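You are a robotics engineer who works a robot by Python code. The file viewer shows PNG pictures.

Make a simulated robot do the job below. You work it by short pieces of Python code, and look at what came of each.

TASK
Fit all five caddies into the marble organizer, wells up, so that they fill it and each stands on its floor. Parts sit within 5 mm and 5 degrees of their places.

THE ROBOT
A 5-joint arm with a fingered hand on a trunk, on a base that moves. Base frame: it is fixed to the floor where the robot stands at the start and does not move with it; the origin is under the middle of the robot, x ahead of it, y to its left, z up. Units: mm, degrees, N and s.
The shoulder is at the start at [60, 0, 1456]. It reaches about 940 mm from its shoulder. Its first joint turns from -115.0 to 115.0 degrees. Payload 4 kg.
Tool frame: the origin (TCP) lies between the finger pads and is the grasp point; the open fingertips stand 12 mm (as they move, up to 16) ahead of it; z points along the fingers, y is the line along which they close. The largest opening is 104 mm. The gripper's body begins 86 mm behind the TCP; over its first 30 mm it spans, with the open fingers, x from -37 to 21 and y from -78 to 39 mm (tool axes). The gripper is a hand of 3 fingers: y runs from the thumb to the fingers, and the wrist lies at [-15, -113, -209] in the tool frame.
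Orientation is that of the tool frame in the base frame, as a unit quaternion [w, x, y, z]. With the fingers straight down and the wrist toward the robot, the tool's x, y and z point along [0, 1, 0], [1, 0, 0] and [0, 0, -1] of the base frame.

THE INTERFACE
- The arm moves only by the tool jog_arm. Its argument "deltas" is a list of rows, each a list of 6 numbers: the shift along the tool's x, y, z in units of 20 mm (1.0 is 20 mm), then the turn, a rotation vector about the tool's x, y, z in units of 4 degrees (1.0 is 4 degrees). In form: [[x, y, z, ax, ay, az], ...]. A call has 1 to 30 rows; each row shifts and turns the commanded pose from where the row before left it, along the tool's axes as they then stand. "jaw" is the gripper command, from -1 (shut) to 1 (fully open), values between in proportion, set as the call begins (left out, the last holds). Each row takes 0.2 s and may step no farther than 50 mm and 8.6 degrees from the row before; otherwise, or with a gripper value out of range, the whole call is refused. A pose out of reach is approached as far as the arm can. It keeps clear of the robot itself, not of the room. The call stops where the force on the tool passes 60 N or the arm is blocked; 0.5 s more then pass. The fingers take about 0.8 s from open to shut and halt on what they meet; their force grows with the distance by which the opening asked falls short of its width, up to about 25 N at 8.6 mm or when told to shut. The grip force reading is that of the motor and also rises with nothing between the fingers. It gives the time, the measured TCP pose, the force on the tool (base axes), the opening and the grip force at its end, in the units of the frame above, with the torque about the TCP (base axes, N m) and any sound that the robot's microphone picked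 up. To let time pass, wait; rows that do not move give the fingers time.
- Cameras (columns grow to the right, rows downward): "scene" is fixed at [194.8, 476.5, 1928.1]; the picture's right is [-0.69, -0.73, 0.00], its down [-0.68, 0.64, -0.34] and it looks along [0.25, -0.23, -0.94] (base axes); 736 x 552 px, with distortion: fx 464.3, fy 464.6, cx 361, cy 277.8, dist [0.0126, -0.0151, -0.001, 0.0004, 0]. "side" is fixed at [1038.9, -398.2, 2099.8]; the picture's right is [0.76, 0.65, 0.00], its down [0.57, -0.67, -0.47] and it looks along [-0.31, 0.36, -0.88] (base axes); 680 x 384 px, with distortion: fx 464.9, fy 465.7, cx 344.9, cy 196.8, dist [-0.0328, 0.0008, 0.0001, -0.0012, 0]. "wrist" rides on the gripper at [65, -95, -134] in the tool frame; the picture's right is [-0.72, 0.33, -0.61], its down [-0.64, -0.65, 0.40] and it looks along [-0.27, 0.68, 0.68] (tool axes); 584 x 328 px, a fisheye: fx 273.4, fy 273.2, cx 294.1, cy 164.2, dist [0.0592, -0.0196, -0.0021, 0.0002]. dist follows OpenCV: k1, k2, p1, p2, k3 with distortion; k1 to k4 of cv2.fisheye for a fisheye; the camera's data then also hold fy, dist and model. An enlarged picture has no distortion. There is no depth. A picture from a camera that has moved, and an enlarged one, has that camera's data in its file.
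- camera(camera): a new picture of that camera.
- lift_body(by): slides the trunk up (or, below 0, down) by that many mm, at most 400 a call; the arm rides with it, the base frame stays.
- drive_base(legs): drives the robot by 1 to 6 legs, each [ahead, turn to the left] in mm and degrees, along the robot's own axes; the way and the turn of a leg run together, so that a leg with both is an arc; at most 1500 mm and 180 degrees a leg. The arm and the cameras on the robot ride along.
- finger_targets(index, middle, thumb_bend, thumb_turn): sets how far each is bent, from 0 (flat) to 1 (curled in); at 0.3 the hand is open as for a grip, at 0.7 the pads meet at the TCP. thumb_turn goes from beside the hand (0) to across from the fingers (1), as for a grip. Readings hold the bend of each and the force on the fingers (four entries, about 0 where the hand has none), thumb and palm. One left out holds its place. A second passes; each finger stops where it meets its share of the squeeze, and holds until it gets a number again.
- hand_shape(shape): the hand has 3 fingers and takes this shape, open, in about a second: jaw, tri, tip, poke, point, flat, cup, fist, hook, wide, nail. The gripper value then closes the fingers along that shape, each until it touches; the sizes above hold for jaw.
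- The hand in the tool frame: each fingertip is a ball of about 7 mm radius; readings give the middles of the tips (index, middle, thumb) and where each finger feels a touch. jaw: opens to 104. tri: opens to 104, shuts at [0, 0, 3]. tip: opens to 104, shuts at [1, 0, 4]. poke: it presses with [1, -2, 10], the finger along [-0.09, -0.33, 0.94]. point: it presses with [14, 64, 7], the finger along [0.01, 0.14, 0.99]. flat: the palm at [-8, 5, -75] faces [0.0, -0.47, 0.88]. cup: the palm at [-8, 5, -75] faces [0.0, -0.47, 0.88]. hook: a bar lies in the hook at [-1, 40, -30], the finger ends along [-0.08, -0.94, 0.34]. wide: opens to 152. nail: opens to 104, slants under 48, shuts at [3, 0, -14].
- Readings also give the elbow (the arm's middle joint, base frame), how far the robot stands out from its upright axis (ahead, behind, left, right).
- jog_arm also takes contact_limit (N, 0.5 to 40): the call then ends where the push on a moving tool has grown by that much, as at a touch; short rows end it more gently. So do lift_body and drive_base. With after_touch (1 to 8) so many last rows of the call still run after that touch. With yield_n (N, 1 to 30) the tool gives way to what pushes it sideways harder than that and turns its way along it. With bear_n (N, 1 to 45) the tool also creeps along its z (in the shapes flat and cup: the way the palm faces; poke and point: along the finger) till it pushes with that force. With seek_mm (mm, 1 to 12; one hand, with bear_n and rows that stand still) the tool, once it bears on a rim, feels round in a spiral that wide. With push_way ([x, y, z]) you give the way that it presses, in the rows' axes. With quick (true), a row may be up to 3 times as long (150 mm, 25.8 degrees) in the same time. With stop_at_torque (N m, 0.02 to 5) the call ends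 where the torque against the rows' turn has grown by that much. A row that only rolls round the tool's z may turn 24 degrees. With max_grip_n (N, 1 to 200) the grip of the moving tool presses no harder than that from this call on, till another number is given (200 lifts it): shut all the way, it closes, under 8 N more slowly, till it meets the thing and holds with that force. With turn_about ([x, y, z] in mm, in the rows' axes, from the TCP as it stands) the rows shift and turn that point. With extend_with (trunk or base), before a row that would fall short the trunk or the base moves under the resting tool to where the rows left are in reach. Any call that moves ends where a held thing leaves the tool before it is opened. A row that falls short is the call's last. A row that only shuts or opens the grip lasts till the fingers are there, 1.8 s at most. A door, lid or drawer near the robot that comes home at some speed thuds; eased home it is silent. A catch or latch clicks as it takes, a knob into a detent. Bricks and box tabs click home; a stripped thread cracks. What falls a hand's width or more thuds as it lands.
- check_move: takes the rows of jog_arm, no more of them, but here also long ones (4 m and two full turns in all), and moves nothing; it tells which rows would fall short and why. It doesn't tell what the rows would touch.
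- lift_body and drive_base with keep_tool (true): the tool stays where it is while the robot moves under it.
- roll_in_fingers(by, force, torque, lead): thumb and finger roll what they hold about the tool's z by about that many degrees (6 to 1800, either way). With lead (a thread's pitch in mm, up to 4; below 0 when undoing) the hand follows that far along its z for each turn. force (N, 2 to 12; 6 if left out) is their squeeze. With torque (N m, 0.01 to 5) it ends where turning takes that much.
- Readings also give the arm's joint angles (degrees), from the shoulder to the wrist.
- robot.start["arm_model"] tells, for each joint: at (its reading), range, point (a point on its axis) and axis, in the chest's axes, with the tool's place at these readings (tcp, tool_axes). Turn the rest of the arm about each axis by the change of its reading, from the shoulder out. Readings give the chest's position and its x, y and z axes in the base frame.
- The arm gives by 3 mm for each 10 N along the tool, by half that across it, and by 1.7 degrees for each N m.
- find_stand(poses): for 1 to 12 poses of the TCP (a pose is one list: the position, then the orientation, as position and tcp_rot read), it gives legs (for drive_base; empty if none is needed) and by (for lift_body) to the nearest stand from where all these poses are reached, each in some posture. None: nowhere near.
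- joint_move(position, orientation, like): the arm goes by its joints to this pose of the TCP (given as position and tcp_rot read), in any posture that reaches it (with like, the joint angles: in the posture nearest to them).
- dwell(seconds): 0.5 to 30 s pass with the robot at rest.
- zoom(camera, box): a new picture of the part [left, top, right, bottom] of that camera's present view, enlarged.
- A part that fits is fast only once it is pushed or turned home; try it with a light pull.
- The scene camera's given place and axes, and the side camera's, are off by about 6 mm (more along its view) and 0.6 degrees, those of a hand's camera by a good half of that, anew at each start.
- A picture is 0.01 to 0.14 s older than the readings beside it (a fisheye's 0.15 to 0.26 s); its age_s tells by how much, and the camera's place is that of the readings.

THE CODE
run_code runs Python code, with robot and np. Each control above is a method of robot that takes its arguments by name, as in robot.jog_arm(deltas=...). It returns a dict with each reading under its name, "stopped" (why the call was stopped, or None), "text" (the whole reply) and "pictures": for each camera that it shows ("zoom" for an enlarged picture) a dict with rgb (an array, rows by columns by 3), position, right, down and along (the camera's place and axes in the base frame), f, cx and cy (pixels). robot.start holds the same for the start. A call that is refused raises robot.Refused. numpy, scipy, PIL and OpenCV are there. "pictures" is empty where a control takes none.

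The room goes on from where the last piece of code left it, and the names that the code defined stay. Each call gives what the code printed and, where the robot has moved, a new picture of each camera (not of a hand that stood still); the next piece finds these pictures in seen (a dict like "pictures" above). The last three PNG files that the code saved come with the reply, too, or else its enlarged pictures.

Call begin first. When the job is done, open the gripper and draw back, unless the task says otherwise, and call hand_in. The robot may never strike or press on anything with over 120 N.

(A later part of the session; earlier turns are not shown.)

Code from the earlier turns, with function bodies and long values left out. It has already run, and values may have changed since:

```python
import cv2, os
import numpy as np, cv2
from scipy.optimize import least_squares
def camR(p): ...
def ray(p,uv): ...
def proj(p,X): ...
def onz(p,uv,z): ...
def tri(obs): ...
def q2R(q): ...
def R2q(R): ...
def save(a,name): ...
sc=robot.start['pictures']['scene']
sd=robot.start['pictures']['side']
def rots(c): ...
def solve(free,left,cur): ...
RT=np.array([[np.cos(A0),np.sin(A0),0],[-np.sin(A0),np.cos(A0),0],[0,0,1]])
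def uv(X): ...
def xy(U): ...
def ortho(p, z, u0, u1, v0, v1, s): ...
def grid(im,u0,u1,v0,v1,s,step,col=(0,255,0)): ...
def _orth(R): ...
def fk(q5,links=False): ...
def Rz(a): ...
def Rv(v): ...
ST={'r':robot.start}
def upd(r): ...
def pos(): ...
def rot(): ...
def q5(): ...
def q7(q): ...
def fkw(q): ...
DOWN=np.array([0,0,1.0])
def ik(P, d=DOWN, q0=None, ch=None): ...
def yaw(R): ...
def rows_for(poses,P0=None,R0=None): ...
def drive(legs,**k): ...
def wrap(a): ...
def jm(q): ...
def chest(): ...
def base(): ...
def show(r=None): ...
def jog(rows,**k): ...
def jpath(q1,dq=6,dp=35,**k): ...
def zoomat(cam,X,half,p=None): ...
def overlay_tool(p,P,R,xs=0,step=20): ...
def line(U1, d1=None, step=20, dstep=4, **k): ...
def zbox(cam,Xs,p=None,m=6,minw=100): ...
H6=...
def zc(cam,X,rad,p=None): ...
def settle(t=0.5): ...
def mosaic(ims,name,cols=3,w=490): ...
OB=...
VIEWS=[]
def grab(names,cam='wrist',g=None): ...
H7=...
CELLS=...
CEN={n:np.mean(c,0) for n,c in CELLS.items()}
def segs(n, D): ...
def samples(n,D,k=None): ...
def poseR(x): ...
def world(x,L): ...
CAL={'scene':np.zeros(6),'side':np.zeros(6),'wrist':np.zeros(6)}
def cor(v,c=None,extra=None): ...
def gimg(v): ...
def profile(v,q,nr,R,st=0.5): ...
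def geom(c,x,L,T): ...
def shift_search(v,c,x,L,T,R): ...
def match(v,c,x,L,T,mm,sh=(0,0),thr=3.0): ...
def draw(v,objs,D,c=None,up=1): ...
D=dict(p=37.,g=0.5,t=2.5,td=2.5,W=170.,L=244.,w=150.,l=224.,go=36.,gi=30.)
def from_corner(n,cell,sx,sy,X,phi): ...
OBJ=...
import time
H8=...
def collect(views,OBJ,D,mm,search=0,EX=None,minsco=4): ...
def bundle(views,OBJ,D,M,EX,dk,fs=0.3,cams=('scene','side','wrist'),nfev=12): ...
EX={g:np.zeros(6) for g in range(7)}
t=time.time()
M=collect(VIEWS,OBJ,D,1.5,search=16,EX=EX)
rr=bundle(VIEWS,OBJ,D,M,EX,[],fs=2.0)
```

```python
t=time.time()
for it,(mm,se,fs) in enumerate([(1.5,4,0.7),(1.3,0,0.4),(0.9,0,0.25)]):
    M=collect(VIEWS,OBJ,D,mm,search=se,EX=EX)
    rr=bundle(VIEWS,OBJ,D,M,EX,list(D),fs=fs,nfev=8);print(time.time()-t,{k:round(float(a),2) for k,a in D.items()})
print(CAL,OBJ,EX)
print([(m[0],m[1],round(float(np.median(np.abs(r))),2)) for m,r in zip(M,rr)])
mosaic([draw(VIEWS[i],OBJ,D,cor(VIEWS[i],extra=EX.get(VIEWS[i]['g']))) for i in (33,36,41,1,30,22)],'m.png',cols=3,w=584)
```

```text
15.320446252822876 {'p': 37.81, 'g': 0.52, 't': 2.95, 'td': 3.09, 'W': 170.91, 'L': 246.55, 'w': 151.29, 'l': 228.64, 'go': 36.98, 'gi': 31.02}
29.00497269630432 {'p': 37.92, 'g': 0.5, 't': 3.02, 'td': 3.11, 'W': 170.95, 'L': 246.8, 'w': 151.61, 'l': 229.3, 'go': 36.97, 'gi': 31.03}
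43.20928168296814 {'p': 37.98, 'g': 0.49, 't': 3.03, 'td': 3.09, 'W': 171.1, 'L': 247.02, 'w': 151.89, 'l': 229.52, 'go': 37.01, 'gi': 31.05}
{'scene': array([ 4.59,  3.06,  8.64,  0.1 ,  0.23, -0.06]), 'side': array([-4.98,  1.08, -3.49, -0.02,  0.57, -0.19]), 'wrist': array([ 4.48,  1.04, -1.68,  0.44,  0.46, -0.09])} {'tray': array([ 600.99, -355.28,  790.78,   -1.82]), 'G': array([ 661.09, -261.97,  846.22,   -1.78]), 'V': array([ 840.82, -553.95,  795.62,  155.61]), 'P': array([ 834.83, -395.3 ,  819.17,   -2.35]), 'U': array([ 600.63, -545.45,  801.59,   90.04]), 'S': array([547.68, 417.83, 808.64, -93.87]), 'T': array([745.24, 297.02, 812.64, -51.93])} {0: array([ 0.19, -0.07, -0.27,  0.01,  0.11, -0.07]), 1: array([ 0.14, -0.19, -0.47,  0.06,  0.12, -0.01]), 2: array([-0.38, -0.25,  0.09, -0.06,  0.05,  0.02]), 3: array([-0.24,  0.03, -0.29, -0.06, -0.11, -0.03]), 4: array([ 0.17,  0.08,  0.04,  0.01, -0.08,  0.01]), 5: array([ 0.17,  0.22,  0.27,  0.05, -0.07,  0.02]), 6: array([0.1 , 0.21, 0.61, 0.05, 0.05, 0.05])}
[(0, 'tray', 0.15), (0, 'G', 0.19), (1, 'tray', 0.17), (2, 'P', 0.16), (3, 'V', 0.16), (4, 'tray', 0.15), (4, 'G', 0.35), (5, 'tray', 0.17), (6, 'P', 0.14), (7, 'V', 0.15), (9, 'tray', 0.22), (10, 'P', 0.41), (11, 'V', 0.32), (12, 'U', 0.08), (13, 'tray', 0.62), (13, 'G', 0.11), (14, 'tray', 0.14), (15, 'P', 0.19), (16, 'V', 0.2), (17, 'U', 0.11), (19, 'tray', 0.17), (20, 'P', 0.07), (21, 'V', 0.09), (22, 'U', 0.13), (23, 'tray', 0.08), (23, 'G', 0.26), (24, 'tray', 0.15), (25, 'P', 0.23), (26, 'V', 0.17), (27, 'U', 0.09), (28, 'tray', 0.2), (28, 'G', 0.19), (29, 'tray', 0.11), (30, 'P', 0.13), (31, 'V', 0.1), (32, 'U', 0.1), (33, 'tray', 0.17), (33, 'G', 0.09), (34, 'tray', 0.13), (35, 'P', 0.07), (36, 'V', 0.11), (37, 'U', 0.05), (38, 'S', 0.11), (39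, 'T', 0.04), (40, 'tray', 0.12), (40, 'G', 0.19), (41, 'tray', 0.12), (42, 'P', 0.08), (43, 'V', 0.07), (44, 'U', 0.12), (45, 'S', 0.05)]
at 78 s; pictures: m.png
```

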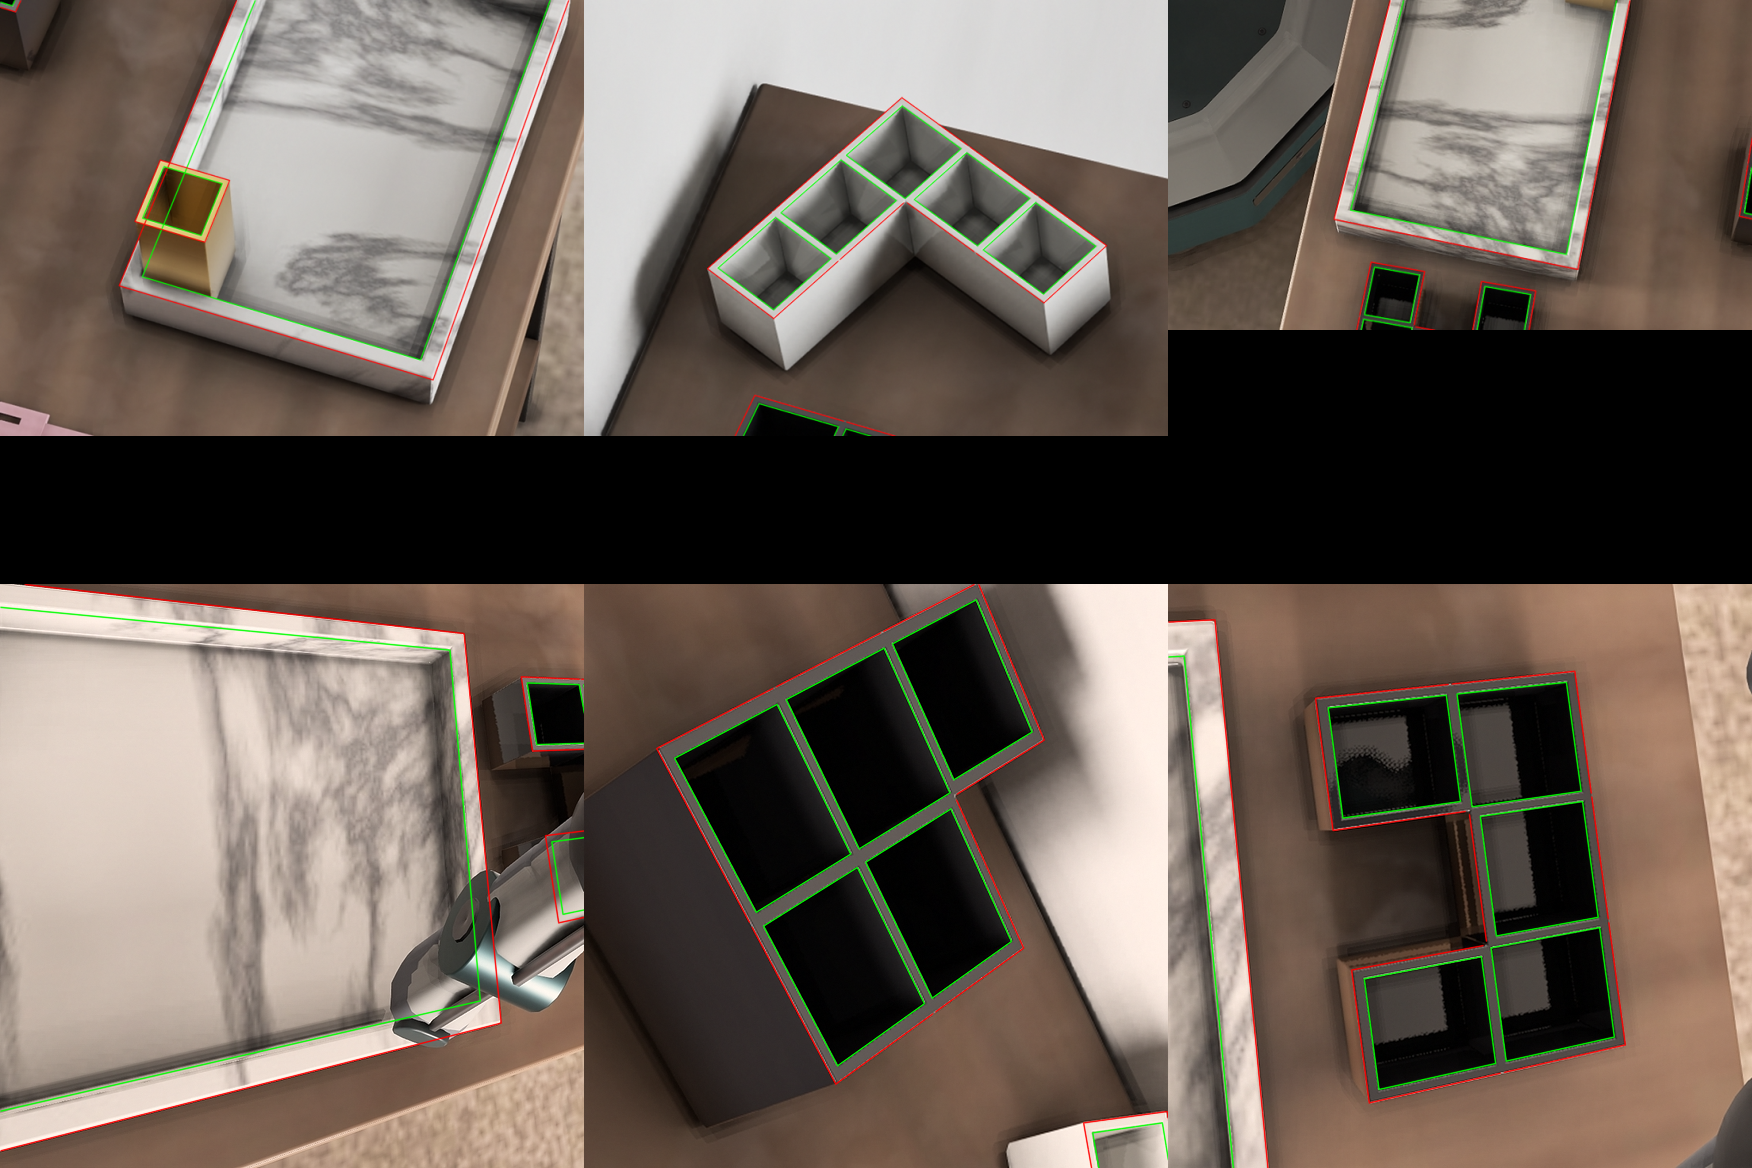

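```python
D=dict(p=38.,g=0.5,t=3.,td=3.,W=171.,L=247.,w=153.,l=229.,go=37.,gi=31.)
for it,(mm,se,fs) in enumerate([(1.2,0,0.3),(0.8,0,0.2)]):
    M=collect(VIEWS,OBJ,D,mm,search=se,EX=EX)
    rr=bundle(VIEWS,OBJ,D,M,EX,[],fs=fs,nfev=12)
print(CAL,OBJ)
print(np.median(np.abs(np.concatenate(rr))))
def drawbottom(v,n,zs,c=None,up=2):
    c=c or cor(v,extra=EX.get(v.get('g')));im=cv2.resize(v['rgb'],None,fx=up,fy=up,interpolation=cv2.INTER_CUBIC)
    im=(255*(im/255.)**0.6).astype(np.uint8)
    for z,col in zip(zs,[(255,0,0),(0,255,0),(0,128,255)]):
        x=OBJ[n].copy();x[2]=z
        for a,b,k in segs(n,D):
            if k: continue
            for P_ in (a,b):
                q=(proj(c,world(x,np.array([[*P_,0]])))[0]+.5)*up-.5;cv2.circle(im,tuple(np.int32(q*16)),2*16,col,-1,cv2.LINE_AA,4)
    return im
save(drawbottom(VIEWS[36],'V',[755,760,765]),'a.png');save(drawbottom(VIEWS[33],'tray',[755,760,765]),'b.png')
save(np.hstack([drawbottom(VIEWS[13],'G',[760,765,770],up=1.5),drawbottom(VIEWS[39],'T',[755,760,765],up=1.5*584/550)[:876]]),'c.png')
```

```text
{'scene': array([ 4.98,  0.96,  7.52,  0.18,  0.23, -0.01]), 'side': array([-4.52,  0.31, -3.73,  0.02,  0.59, -0.17]), 'wrist': array([ 5.  ,  1.16, -1.37,  0.39,  0.5 , -0.08])} {'tray': array([ 601.06, -355.71,  790.96,   -1.79]), 'G': array([ 661.05, -262.38,  846.43,   -1.72]), 'V': array([ 841.08, -554.2 ,  795.47,  155.66]), 'P': array([ 835.  , -395.53,  819.22,   -2.31]), 'U': array([ 600.84, -545.83,  801.66,   90.07]), 'S': array([547.42, 418.02, 807.56, -93.85]), 'T': array([744.97, 297.07, 813.2 , -51.9 ])}
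0.1150749687938108
at 78 s; pictures: a.png, b.png
```

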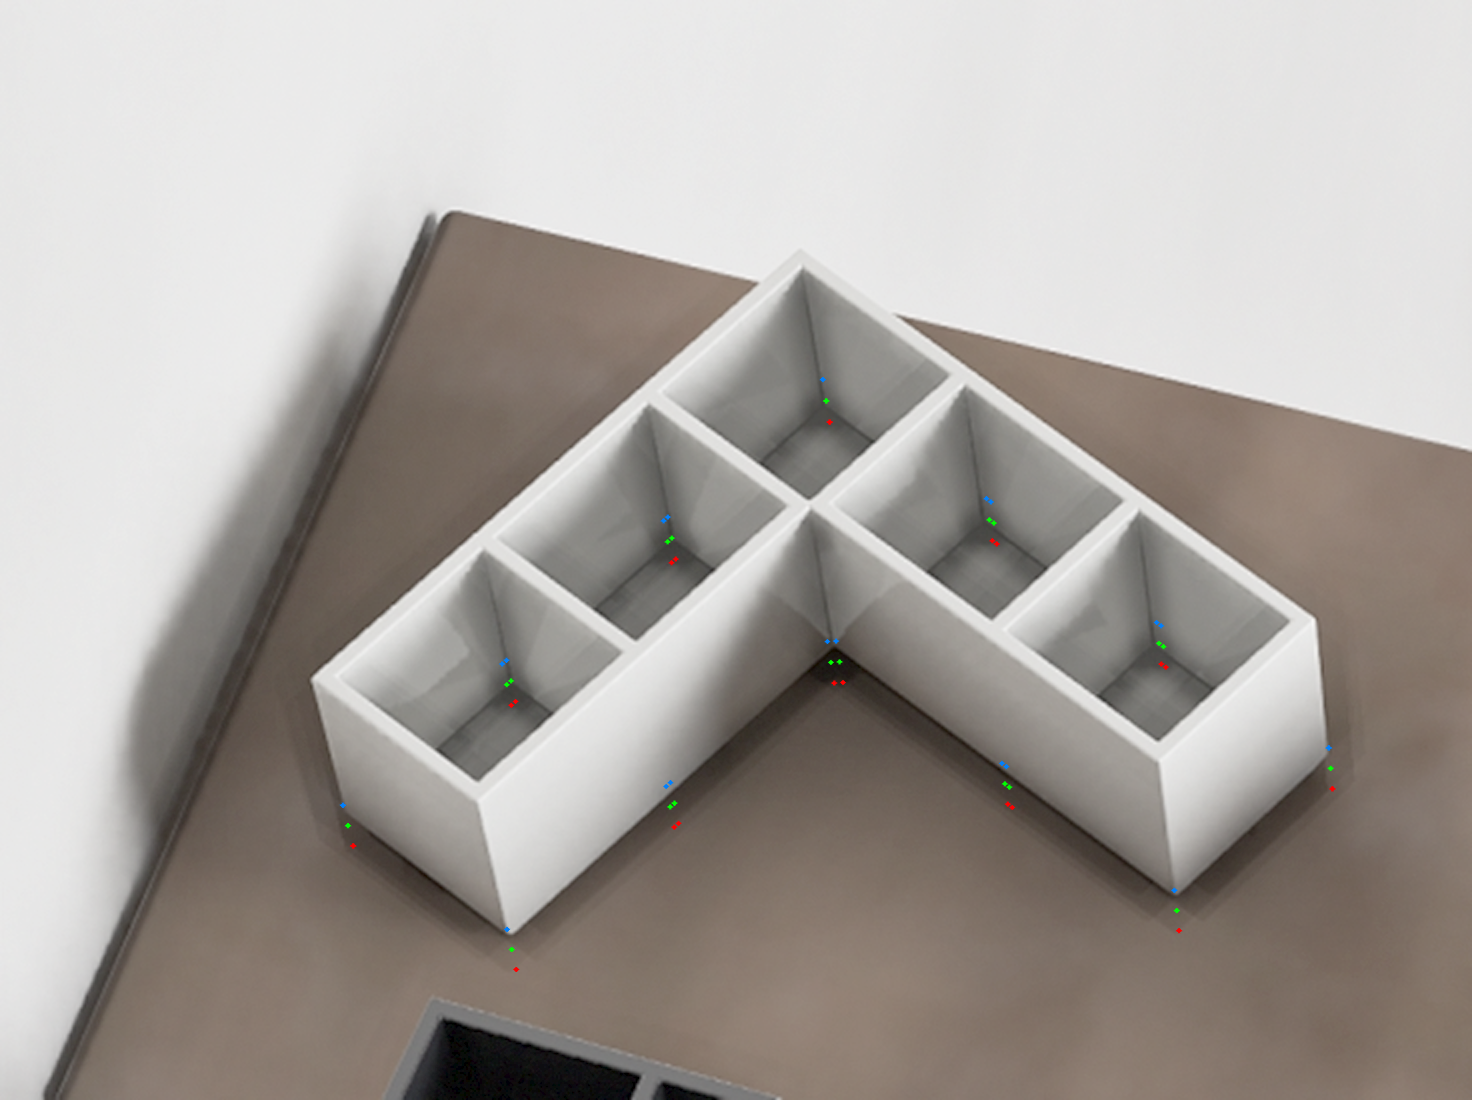

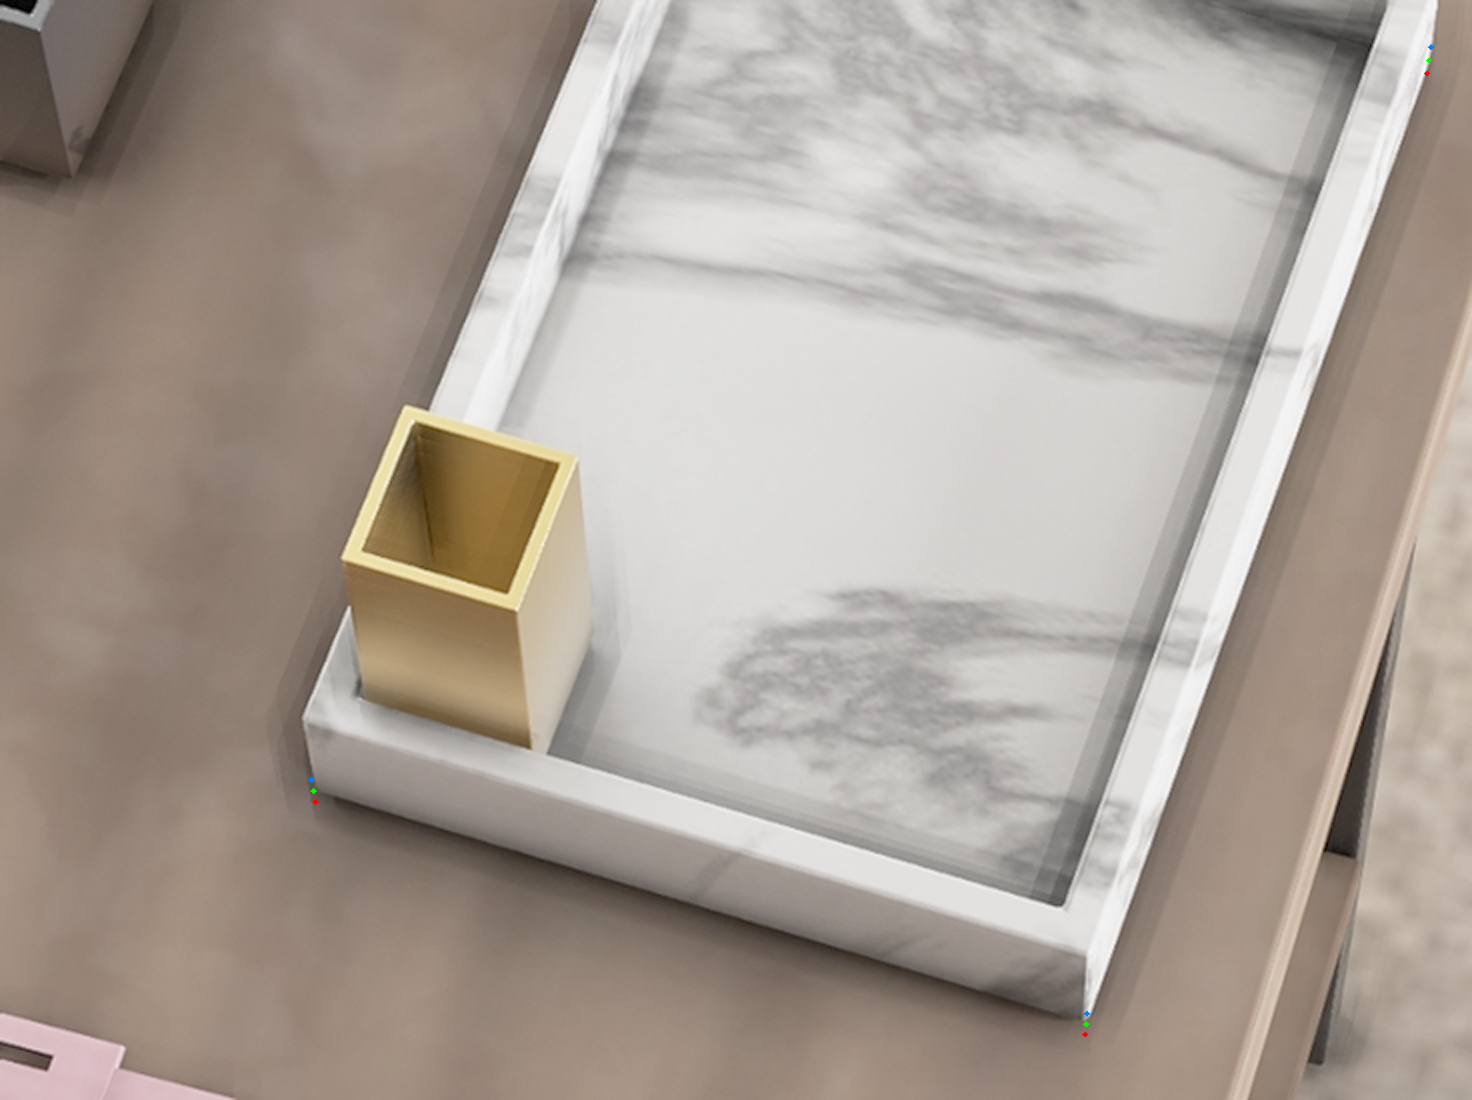

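```python
print(os.listdir('.'))
save(drawbottom(VIEWS[13],'G',[765,770,775],up=2)[:700,:700],'c2.png')
c=cor(VIEWS[36]);print('far edge/corner',uv(onz(c,np.array([(445,211),(60,1080),(1470,450),(432,214),(45,1085)])/2-.25,763.5)))
c=cor(VIEWS[33]);print('front edge',uv(onz(c,np.array([(1470,325),(1232,1098)])/2-.25,763.5)))
sc['cam']='scene';sd['cam']='side'
a=(450,1000,-700,600,1)
save(grid(ortho(cor(sc),763.5,*a),*a,100),'o1.png')
import pickle
def store(): pickle.dump(dict(CAL=CAL,OBJ=OBJ,D=D),open('state.pkl','wb'))
store()
```

```text
['o3.png', 'now.json', '.link', 'side_hand.png', '.new', 'a.png', 'scene_hand.png', '.mark', 'c.png', '.shown', 'o1.png', 'printed.txt', 'o2.png', 'pics', 'h.py', 'm.png', 'b.png']
far edge/corner [[ 934.02 -624.91  763.5 ]
 [ 933.82 -443.75  763.5 ]
 [ 755.2  -626.85  763.5 ]
 [ 935.89 -623.7   763.5 ]
 [ 935.78 -442.16  763.5 ]]
front edge [[ 485.53 -411.82  763.5 ]
 [ 485.55 -220.4   763.5 ]]
at 78 s; pictures: c2.png, o1.png
```

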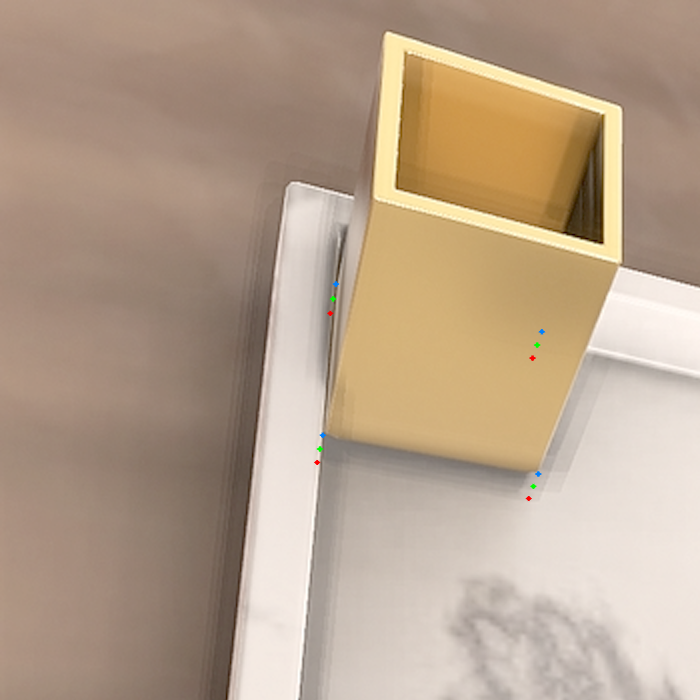

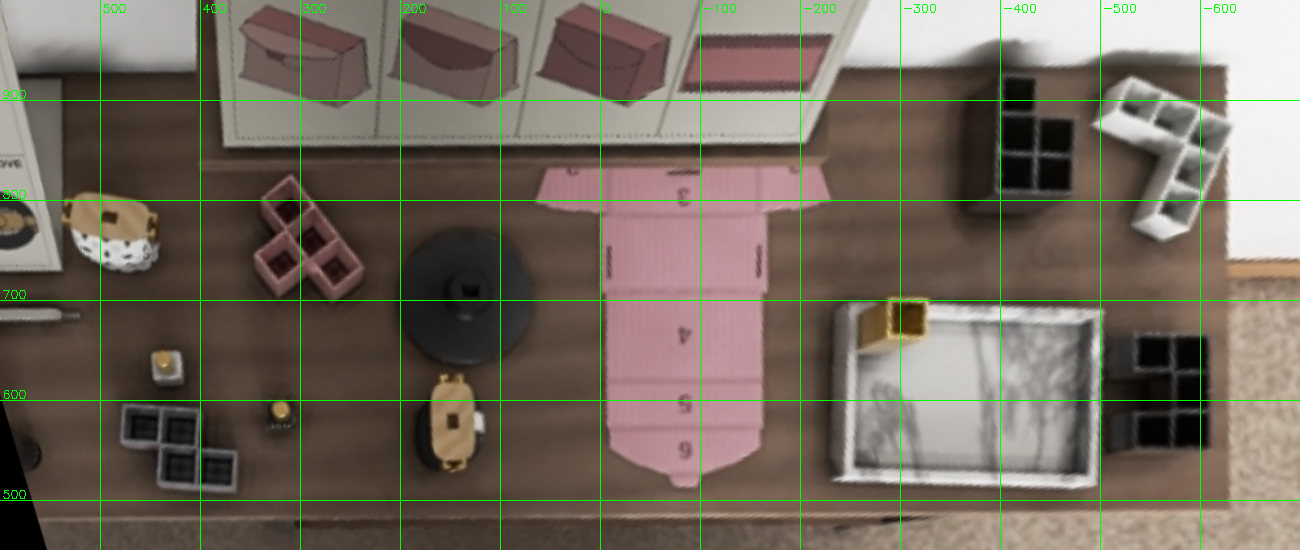

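```python
H9='''
ZT=763.5;ZF=775.5
HT={'V':32,'U':38,'S':44,'T':50,'P':56}
def chest_at(u,v,h,z): return xy([u,v,z]),Rz(h+30)
def stand_v(U,d,phi,ub,h,z,q0,v0):
    def f(v):
        q,R,e=ik(xy(U),d,q0,chest_at(ub,v[0],h,z));return [wrap(yaw(R)-phi)]
    s=least_squares(f,[v0],diff_step=1e-3);q,R,e=ik(xy(U),d,q0,chest_at(ub,s.x[0],h,z));return s.x[0],q,yaw(R),e
def stand_u(U,d,phi,vb,h,z,q0,u0):
    def f(u):
        q,R,e=ik(xy(U),d,q0,chest_at(u[0],vb,h,z));return [wrap(yaw(R)-phi)]
    s=least_squares(f,[u0],diff_step=1e-3);q,R,e=ik(xy(U),d,q0,chest_at(s.x[0],vb,h,z));return s.x[0],q,yaw(R),e
def cellpt(n,x,i,j):
    return np.array(x[:3])+Rz(x[3])@np.r_[(np.array([i,j])-CEN[n])*38,0]
def goal(n,tr=None):
    t=OBJ['tray'] if tr is None else tr
    p=t[:3]+Rz(t[3])@np.r_[(CEN[n]-[1.5,2.5])*38,0];return np.r_[p[:2],ZF+HT[n],t[3]]
def goto(u,v,h,back=False):
    u0,v0,h0=base();a=np.degrees(np.arctan2(v-v0,u-u0));L=np.hypot(u-u0,v-v0)
    if back: a=wrap(a+180);L=-L
    if abs(wrap(a-h0))>0.3: drive([[0,wrap(a-h0)]])
    drive([[L,0]])
    if h is not None and abs(wrap(h-base()[2]))>0.3: drive([[0,wrap(h-base()[2])]])
def lift(z,**k):
    r=upd(robot.lift_body(by=float(z-ST['r']['chest position'][2]),**k));show(r);return r
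'''
open('h.py','a').write(H9);exec(H9)
dV=np.array([-0.127,0,0.992])
Upick=cellpt('V',OBJ['V'],0,4.05)+[0,0,-4.5];Uplace=cellpt('V',goal('V'),0,4.05)+[0,0,-4.5]
print(Upick,Uplace)
for z in (1300,1250,1200):
    print(z,stand_v(Upick,dV,OBJ['V'][3]-180,150,-90,z,[-75,80,60,0,12],-300),stand_v(Uplace,dV,178.2,150,-90,z,[-95,70,80,60,-168],-300))
```

```text
[ 867.34 -551.48  790.97] [ 545.92 -295.06  803.  ]
1300 (np.float64(-325.1865398094683), array([-75.23,  99.93,  31.8 ,  10.65,  12.  ]), -24.33521742763449, 2.5739381308801945e-13) (np.float64(-266.71126555662477), array([ -97.77,   80.44,   76.27,   60.89, -167.99]), 178.2000000002472, 3.4185882759442405e-12)
1250 (np.float64(-325.1865398094683), array([-75.23,  88.61,  46.39,   7.38,  12.  ]), -24.33521742763449, 3.0410505081269064e-13) (np.float64(-266.71126555662437), array([ -97.77,   72.55,   83.07,   61.98, -167.99]), 178.20000000024703, 2.712592575670825e-13)
1200 (np.float64(-325.1865398094683), array([-75.23,  80.1 ,  55.05,   7.24,  12.  ]), -24.33521742763449, 3.881497241355372e-13) (np.float64(-266.71126555662596), array([ -97.77,   65.08,   88.39,   64.14, -167.99]), 178.20000000024697, 1.3078338495076455e-12)
at 78 s; pictures: none, as the robot has not moved
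```

```python
goto(150,-325,-90)
q1,R,e=ik(xy([520,-450,1120]),dV,[-75,50,120,-30,12]);print(q1,e)
print([uv(fkw(q5()+(q1-q5())*t)[0]) for t in np.linspace(0,1,5)])
jpath(q1,jaw=0.1)
lift(1250)
```

```text
t83 uvz [ -41.59 -436.83  999.7 ] phi -122.7 down [-0.  0.  1.] F [-0.62 -0.68  0.3 ] w 97.2 gf 0.0 q [ 36.8  67.3 133.8 -58.2   0.3] base 129 -74 -85.7 cz 1456.3 
t85 uvz [ -22.92 -685.71  998.5 ] phi -122.7 down [-0.  0.  1.] F [ 0.01  0.22 -0.1 ] w 97.2 gf 0.1 q [ 36.8  67.3 133.8 -58.2   0.2] base 148 -325 -85.8 cz 1456.5 
t87 uvz [ -50.17 -670.09  999.3 ] phi -127.1 down [-0.  0.  1.] F [-0.14 -0.84 -0.5 ] w 97.2 gf 0.1 q [ 36.8  67.3 133.8 -58.2   0.3] base 147 -323 -90.1 cz 1455.5 
[-76.58  42.1  143.19 -42.9   12.  ] 1.7063418858504633e-11
[array([ -50.29, -670.84,  998.89]), array([ 109.91, -742.53, 1029.34]), array([ 289.77, -724.91, 1059.91]), array([ 440.42, -618.64, 1090.25]), array([ 520., -450., 1120.])]
t91 uvz [ 471.43 -575.06 1100.3 ] phi -41.3 down [-0.1  -0.01  0.99] F [-0.58 -0.01  0.2 ] w 56.4 gf 0.1 q [-56.4  46.8 141.7 -46.2   9.8] base 147 -323 -90.0 cz 1455.5 
t94 uvz [ 472.58 -573.87  893.8 ] phi -41.4 down [-0.1  -0.01  0.99] F [0.32 0.16 0.5 ] w 56.4 gf 0.1 q [-56.4  47.4 141.4 -46.6   9.9] base 148 -323 -90.0 cz 1253.6
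at 94 s; pictures: scene, wrist, side
```

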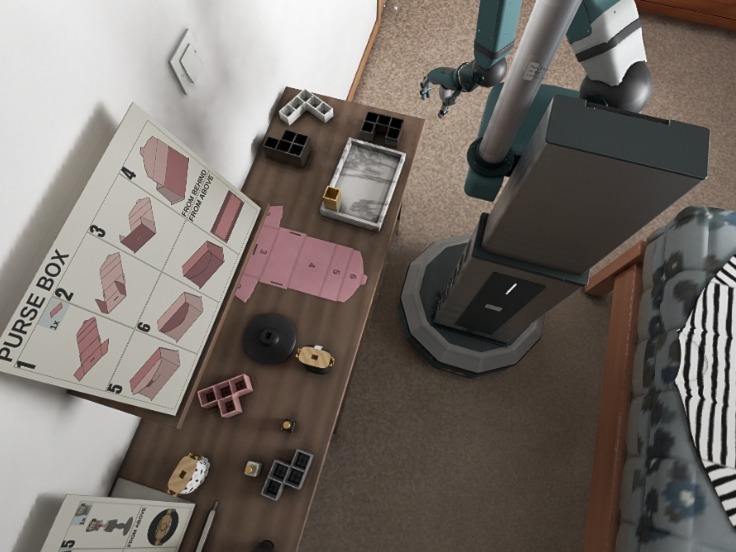

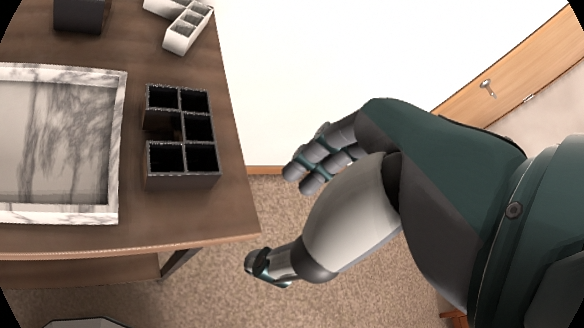

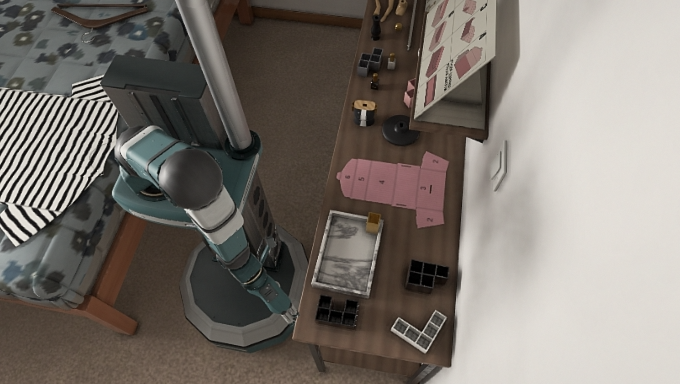

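```python
def chk(q1,n=20):
    q0=q5();Ps=[fkw(q0+(np.array(q1)-q0)*i/n) for i in range(n+1)]
    r=robot.check_move(deltas=rows_for(Ps[1:],*Ps[0]));print(r['text'][:700]);return r
chk([-76,47,141,-46,10]);chk([-100,72,83,7,10]);chk([110,47,141,-46,10],30)
```

```text
would fall short: row 1, 2, 3, 4, 5, 6, 7, 8, 9, 10, 11, 12, 13, 14, 15, 16, 17, 18, 19, 20 (row 1: the arm would meet the robot's body; short by 6.0 mm and 1.0 degrees; another posture of the arm reaches the last pose; with extend_with the robot looks for a place from which the rows are in reach)
fingertips at the last pose, as now bent (base frame): [[712.0, -122.0, 892.0], [716.0, -138.0, 890.0], [643.0, -137.0, 892.0]]
every row is in reach
fingertips at the last pose, as now bent (base frame): [[758.0, 140.0, 768.0], [767.0, 126.0, 767.0], [704.0, 100.0, 793.0]]
every row is in reach
fingertips at the last pose, as now bent (base frame): [[-88.0, -351.0, 897.0], [-90.0, -334.0, 895.0], [-17.0, -343.0, 896.0]]
at 94 s; pictures: scene, wrist, side
```

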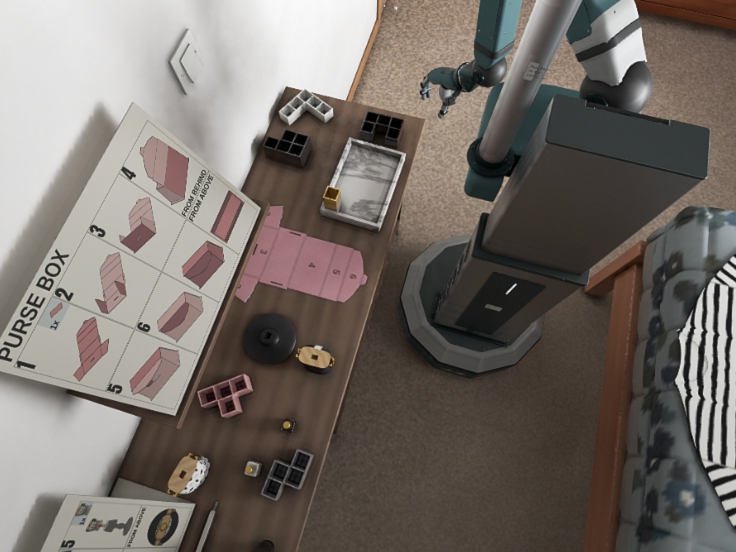

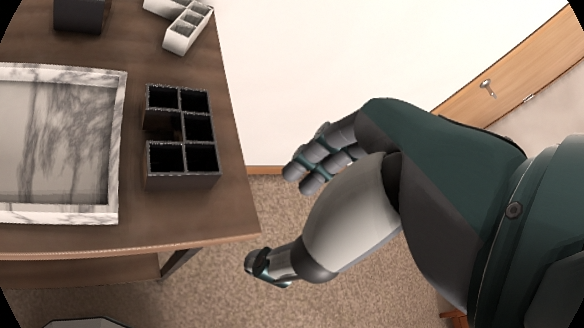

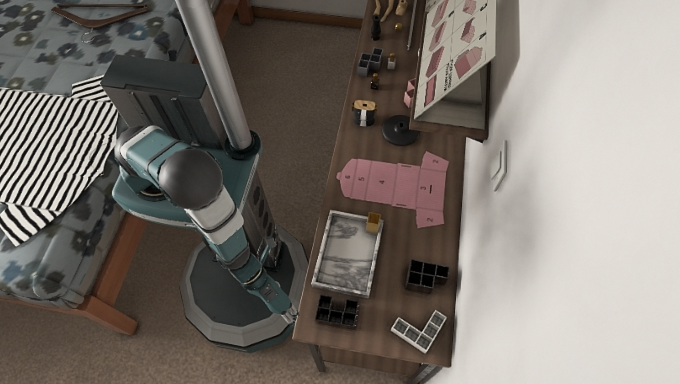

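```python
H10='''
def fitobj(n,x0,views,dof=4,search=3,sched=((1.4,0.6),(1.0,0.3),(0.8,0.2)),verbose=True,free=None):
    L,T,K=samples(n,D);x=np.r_[np.array(x0,float),0,0][:6] if len(x0)==4 else np.array(x0,float)
    free=list(range(dof)) if free is None else free
    cs=[cor(v) for v in views]
    for it,(mm,fs) in enumerate(sched):
        M=[]
        for v,c in zip(views,cs):
            sh=np.zeros(2)
            if it==0 and search:
                sh,sco=shift_search(v,c,x,L,T,int(min(60,search*c['f']/np.linalg.norm(xy(x[:3])-c['position']))))
            m=match(v,c,x,L,T,mm,sh)
            if m is not None: M.append((c,)+m)
        def res(y,split=False):
            xx=x.copy();xx[free]=y;W=world(xx,L)
            out=[((proj(c,W[I])-q)*nr).sum(1)/s for c,I,q,nr,s in M]
            if split: return out
            return np.concatenate(out+[(y-x[free])*0.05])
        s=least_squares(res,x[free],loss='cauchy',f_scale=fs);rr=res(s.x,True);x[free]=s.x
    if verbose: print(' fit',n,x,[(m[0]['cam'],int((np.abs(r)<0.35).sum()),round(float(np.median(np.abs(r))),2)) for m,r in zip(M,rr)],'of',len(L))
    return x
def look(U,rad=90,cams=('scene','side','wrist')):
    vs=[]
    for cam in cams:
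        p=PICS.get(cam) if cam!='wrist' else None
        p=p or robot.camera(camera=cam)['pictures'][cam]
        p=dict(p);p['cam']=cam
        z=zc(cam,xy(U[:3]),rad,cor(p))
        if z is not None: vs.append(z)
    return vs
PICS={'scene':robot.start['pictures']['scene'],'side':robot.start['pictures']['side']}
def tips():
    return uv(pos()+np.array(ST['r']['fingertips'])@rot().T)
def jaw(w): return float(np.clip(w/52-1,-1,1))
def viz(vs,objs,name='m.png',w=584,tip=True):
    ims=[]
    for v in vs:
        v2=dict(v);v2['rgb']=(255*(v['rgb']/255.)**0.75).astype(np.uint8)
        im=draw(v2,objs,D);c=cor(v)
        if tip:
            for t in xy(tips()):
                q=proj(c,t)[0];rr=7*c['f']/((t-c['position'])@c['along'])
                if np.abs(q).max()<3000 and rr>0: cv2.circle(im,tuple(np.int32(q*16)),int(rr*16),(255,255,0),1,cv2.LINE_AA,4)
        ims.append(im)
    mosaic(ims,name,cols=min(3,len(ims)),w=w)
'''
open('h.py','a').write(H10);exec(H10)
line([640,-560,900],dV);line(Upick+[-15,7,70],dV);settle();show()
vs=look(OBJ['V'])
for v in vs: fitobj('V',OBJ['V'],[v],free=[0,1,3])
fitobj('V',OBJ['V'],vs,dof=6)
viz(vs,{'V':OBJ['V']});print(tips())
```

```text
t97 uvz [ 637.88 -559.96  898.6 ] phi -32.0 down [-0.13  0.01  0.99] F [-0.53  0.88  0.  ] w 56.4 gf 0.1 q [-67.8  50.3 116.2 -23.8  12.3] base 148 -323 -90.0 cz 1253.6 
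t99 uvz [ 853.01 -545.95  863.3 ] phi -24.5 down [-0.13  0.01  0.99] F [ 0.3   0.52 -0.3 ] w 56.6 gf 0.0 q [-75.3  75.2  62.    5.4  12.4] base 148 -323 -90.0 cz 1253.6 
t100 uvz [ 852.86 -546.21  863.1 ] phi -24.2 down [-0.13  0.    0.99] F [ 0.35 -0.2   0.6 ] w 56.6 gf 0.1 q [-75.3  75.2  62.2   5.1  12. ] base 148 -323 -90.0 cz 1253.6 
 fit V [ 841.01 -554.13  795.47  155.7     0.      0.  ] [('scene', 175, 0.11)] of 224
 fit V [ 841.04 -554.15  795.47  155.69    0.      0.  ] [('side', 132, 0.11)] of 224
 fit V [ 842.9  -554.01  795.47  155.59    0.      0.  ] [('wrist', 137, 0.07)] of 224
 fit V [ 841.   -554.09  795.49  155.77    0.16    0.06] [('scene', 177, 0.12), ('side', 127, 0.11), ('wrist', 29, 0.59)] of 224
[[ 886.9  -555.11  859.91]
 [ 881.11 -569.92  857.24]
 [ 820.41 -531.32  860.33]]
at 100 s; pictures: scene, wrist, side, m.png
```

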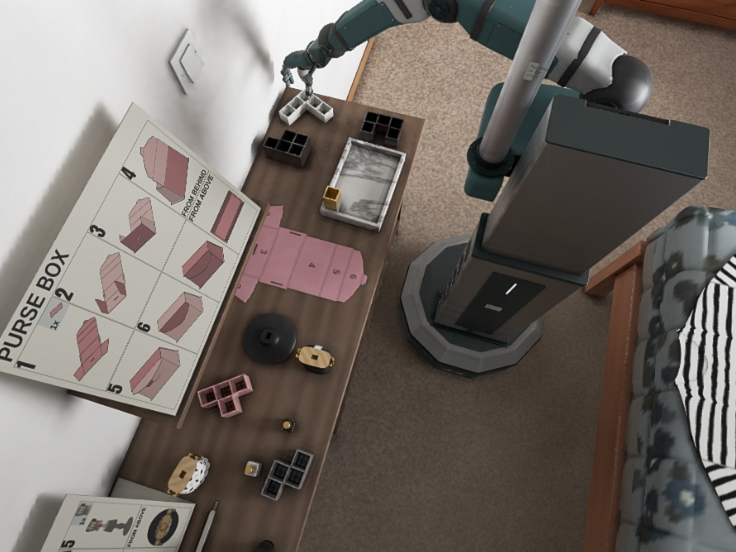

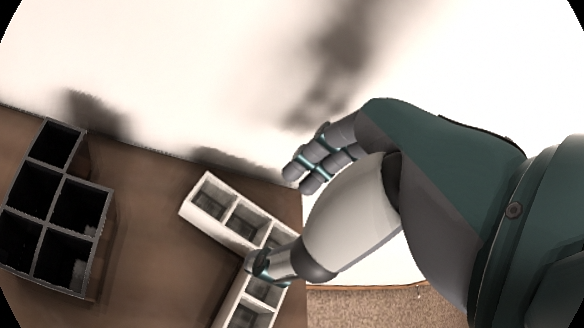

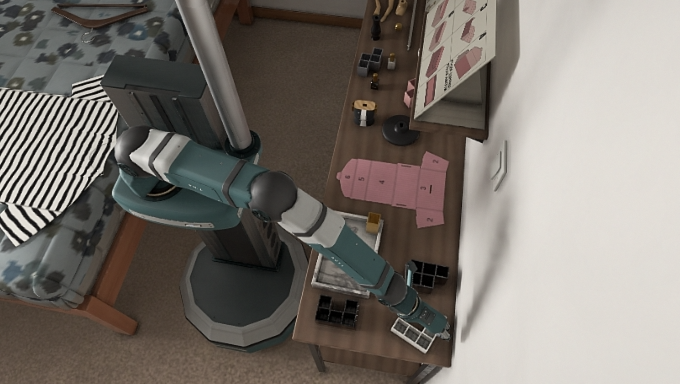

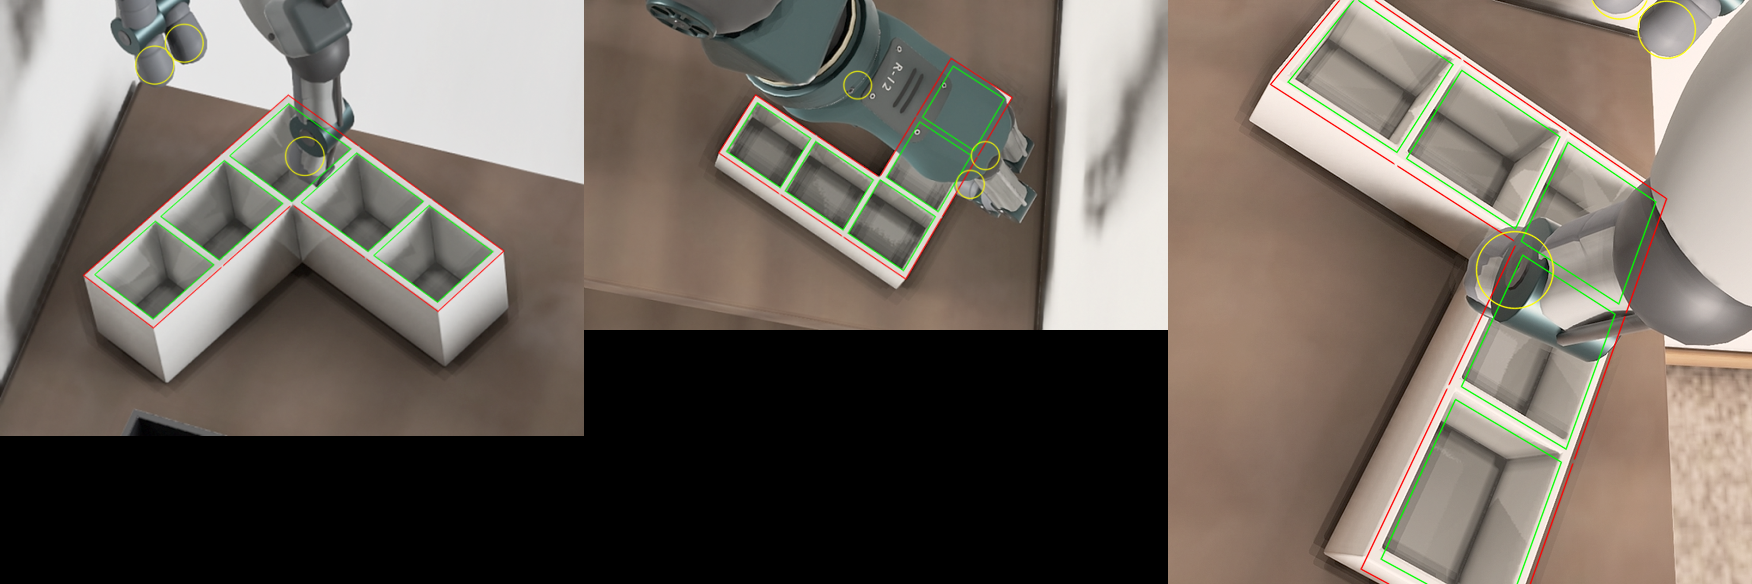

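```python
line(Upick+[0,0,25],dV,step=10,jaw=jaw(50))
line(Upick,dV,step=5,contact_limit=5);settle();show();print(Upick,tips())
vs=look(OBJ['V']);fitobj('V',OBJ['V'],vs[:2],dof=4);viz(vs,{'V':OBJ['V']})
```

```text
t101 uvz [ 868.47 -550.37  815.  ] phi -24.2 down [-0.13  0.    0.99] F [-0.31 -0.74  0.  ] w 49.9 gf 0.0 q [-75.2  85.7  48.5   8.3  11.9] base 148 -323 -90.0 cz 1253.6 
t103 uvz [ 868.37 -551.93  790.5 ] phi -24.6 down [-0.13  0.    0.99] F [ 0.01 -0.58 -0.4 ] w 49.9 gf 0.1 q [-75.1  90.2  43.9   8.3  12.2] base 148 -323 -90.0 cz 1253.6 
t103 uvz [ 868.41 -552.07  790.6 ] phi -24.6 down [-0.13 -0.    0.99] F [-0.66  0.26  0.  ] w 49.9 gf 0.1 q [-75.1  90.1  44.    8.2  12.2] base 148 -323 -90.0 cz 1253.6 
[ 867.34 -551.48  790.97] [[ 900.28 -559.61  787.66]
 [ 892.99 -574.29  784.93]
 [ 839.02 -538.44  787.94]]
 fit V [ 841.02 -554.12  795.48  155.73    0.      0.  ] [('scene', 155, 0.12), ('side', 92, 0.15)] of 224
at 103 s; pictures: scene, wrist, side, m.png
```

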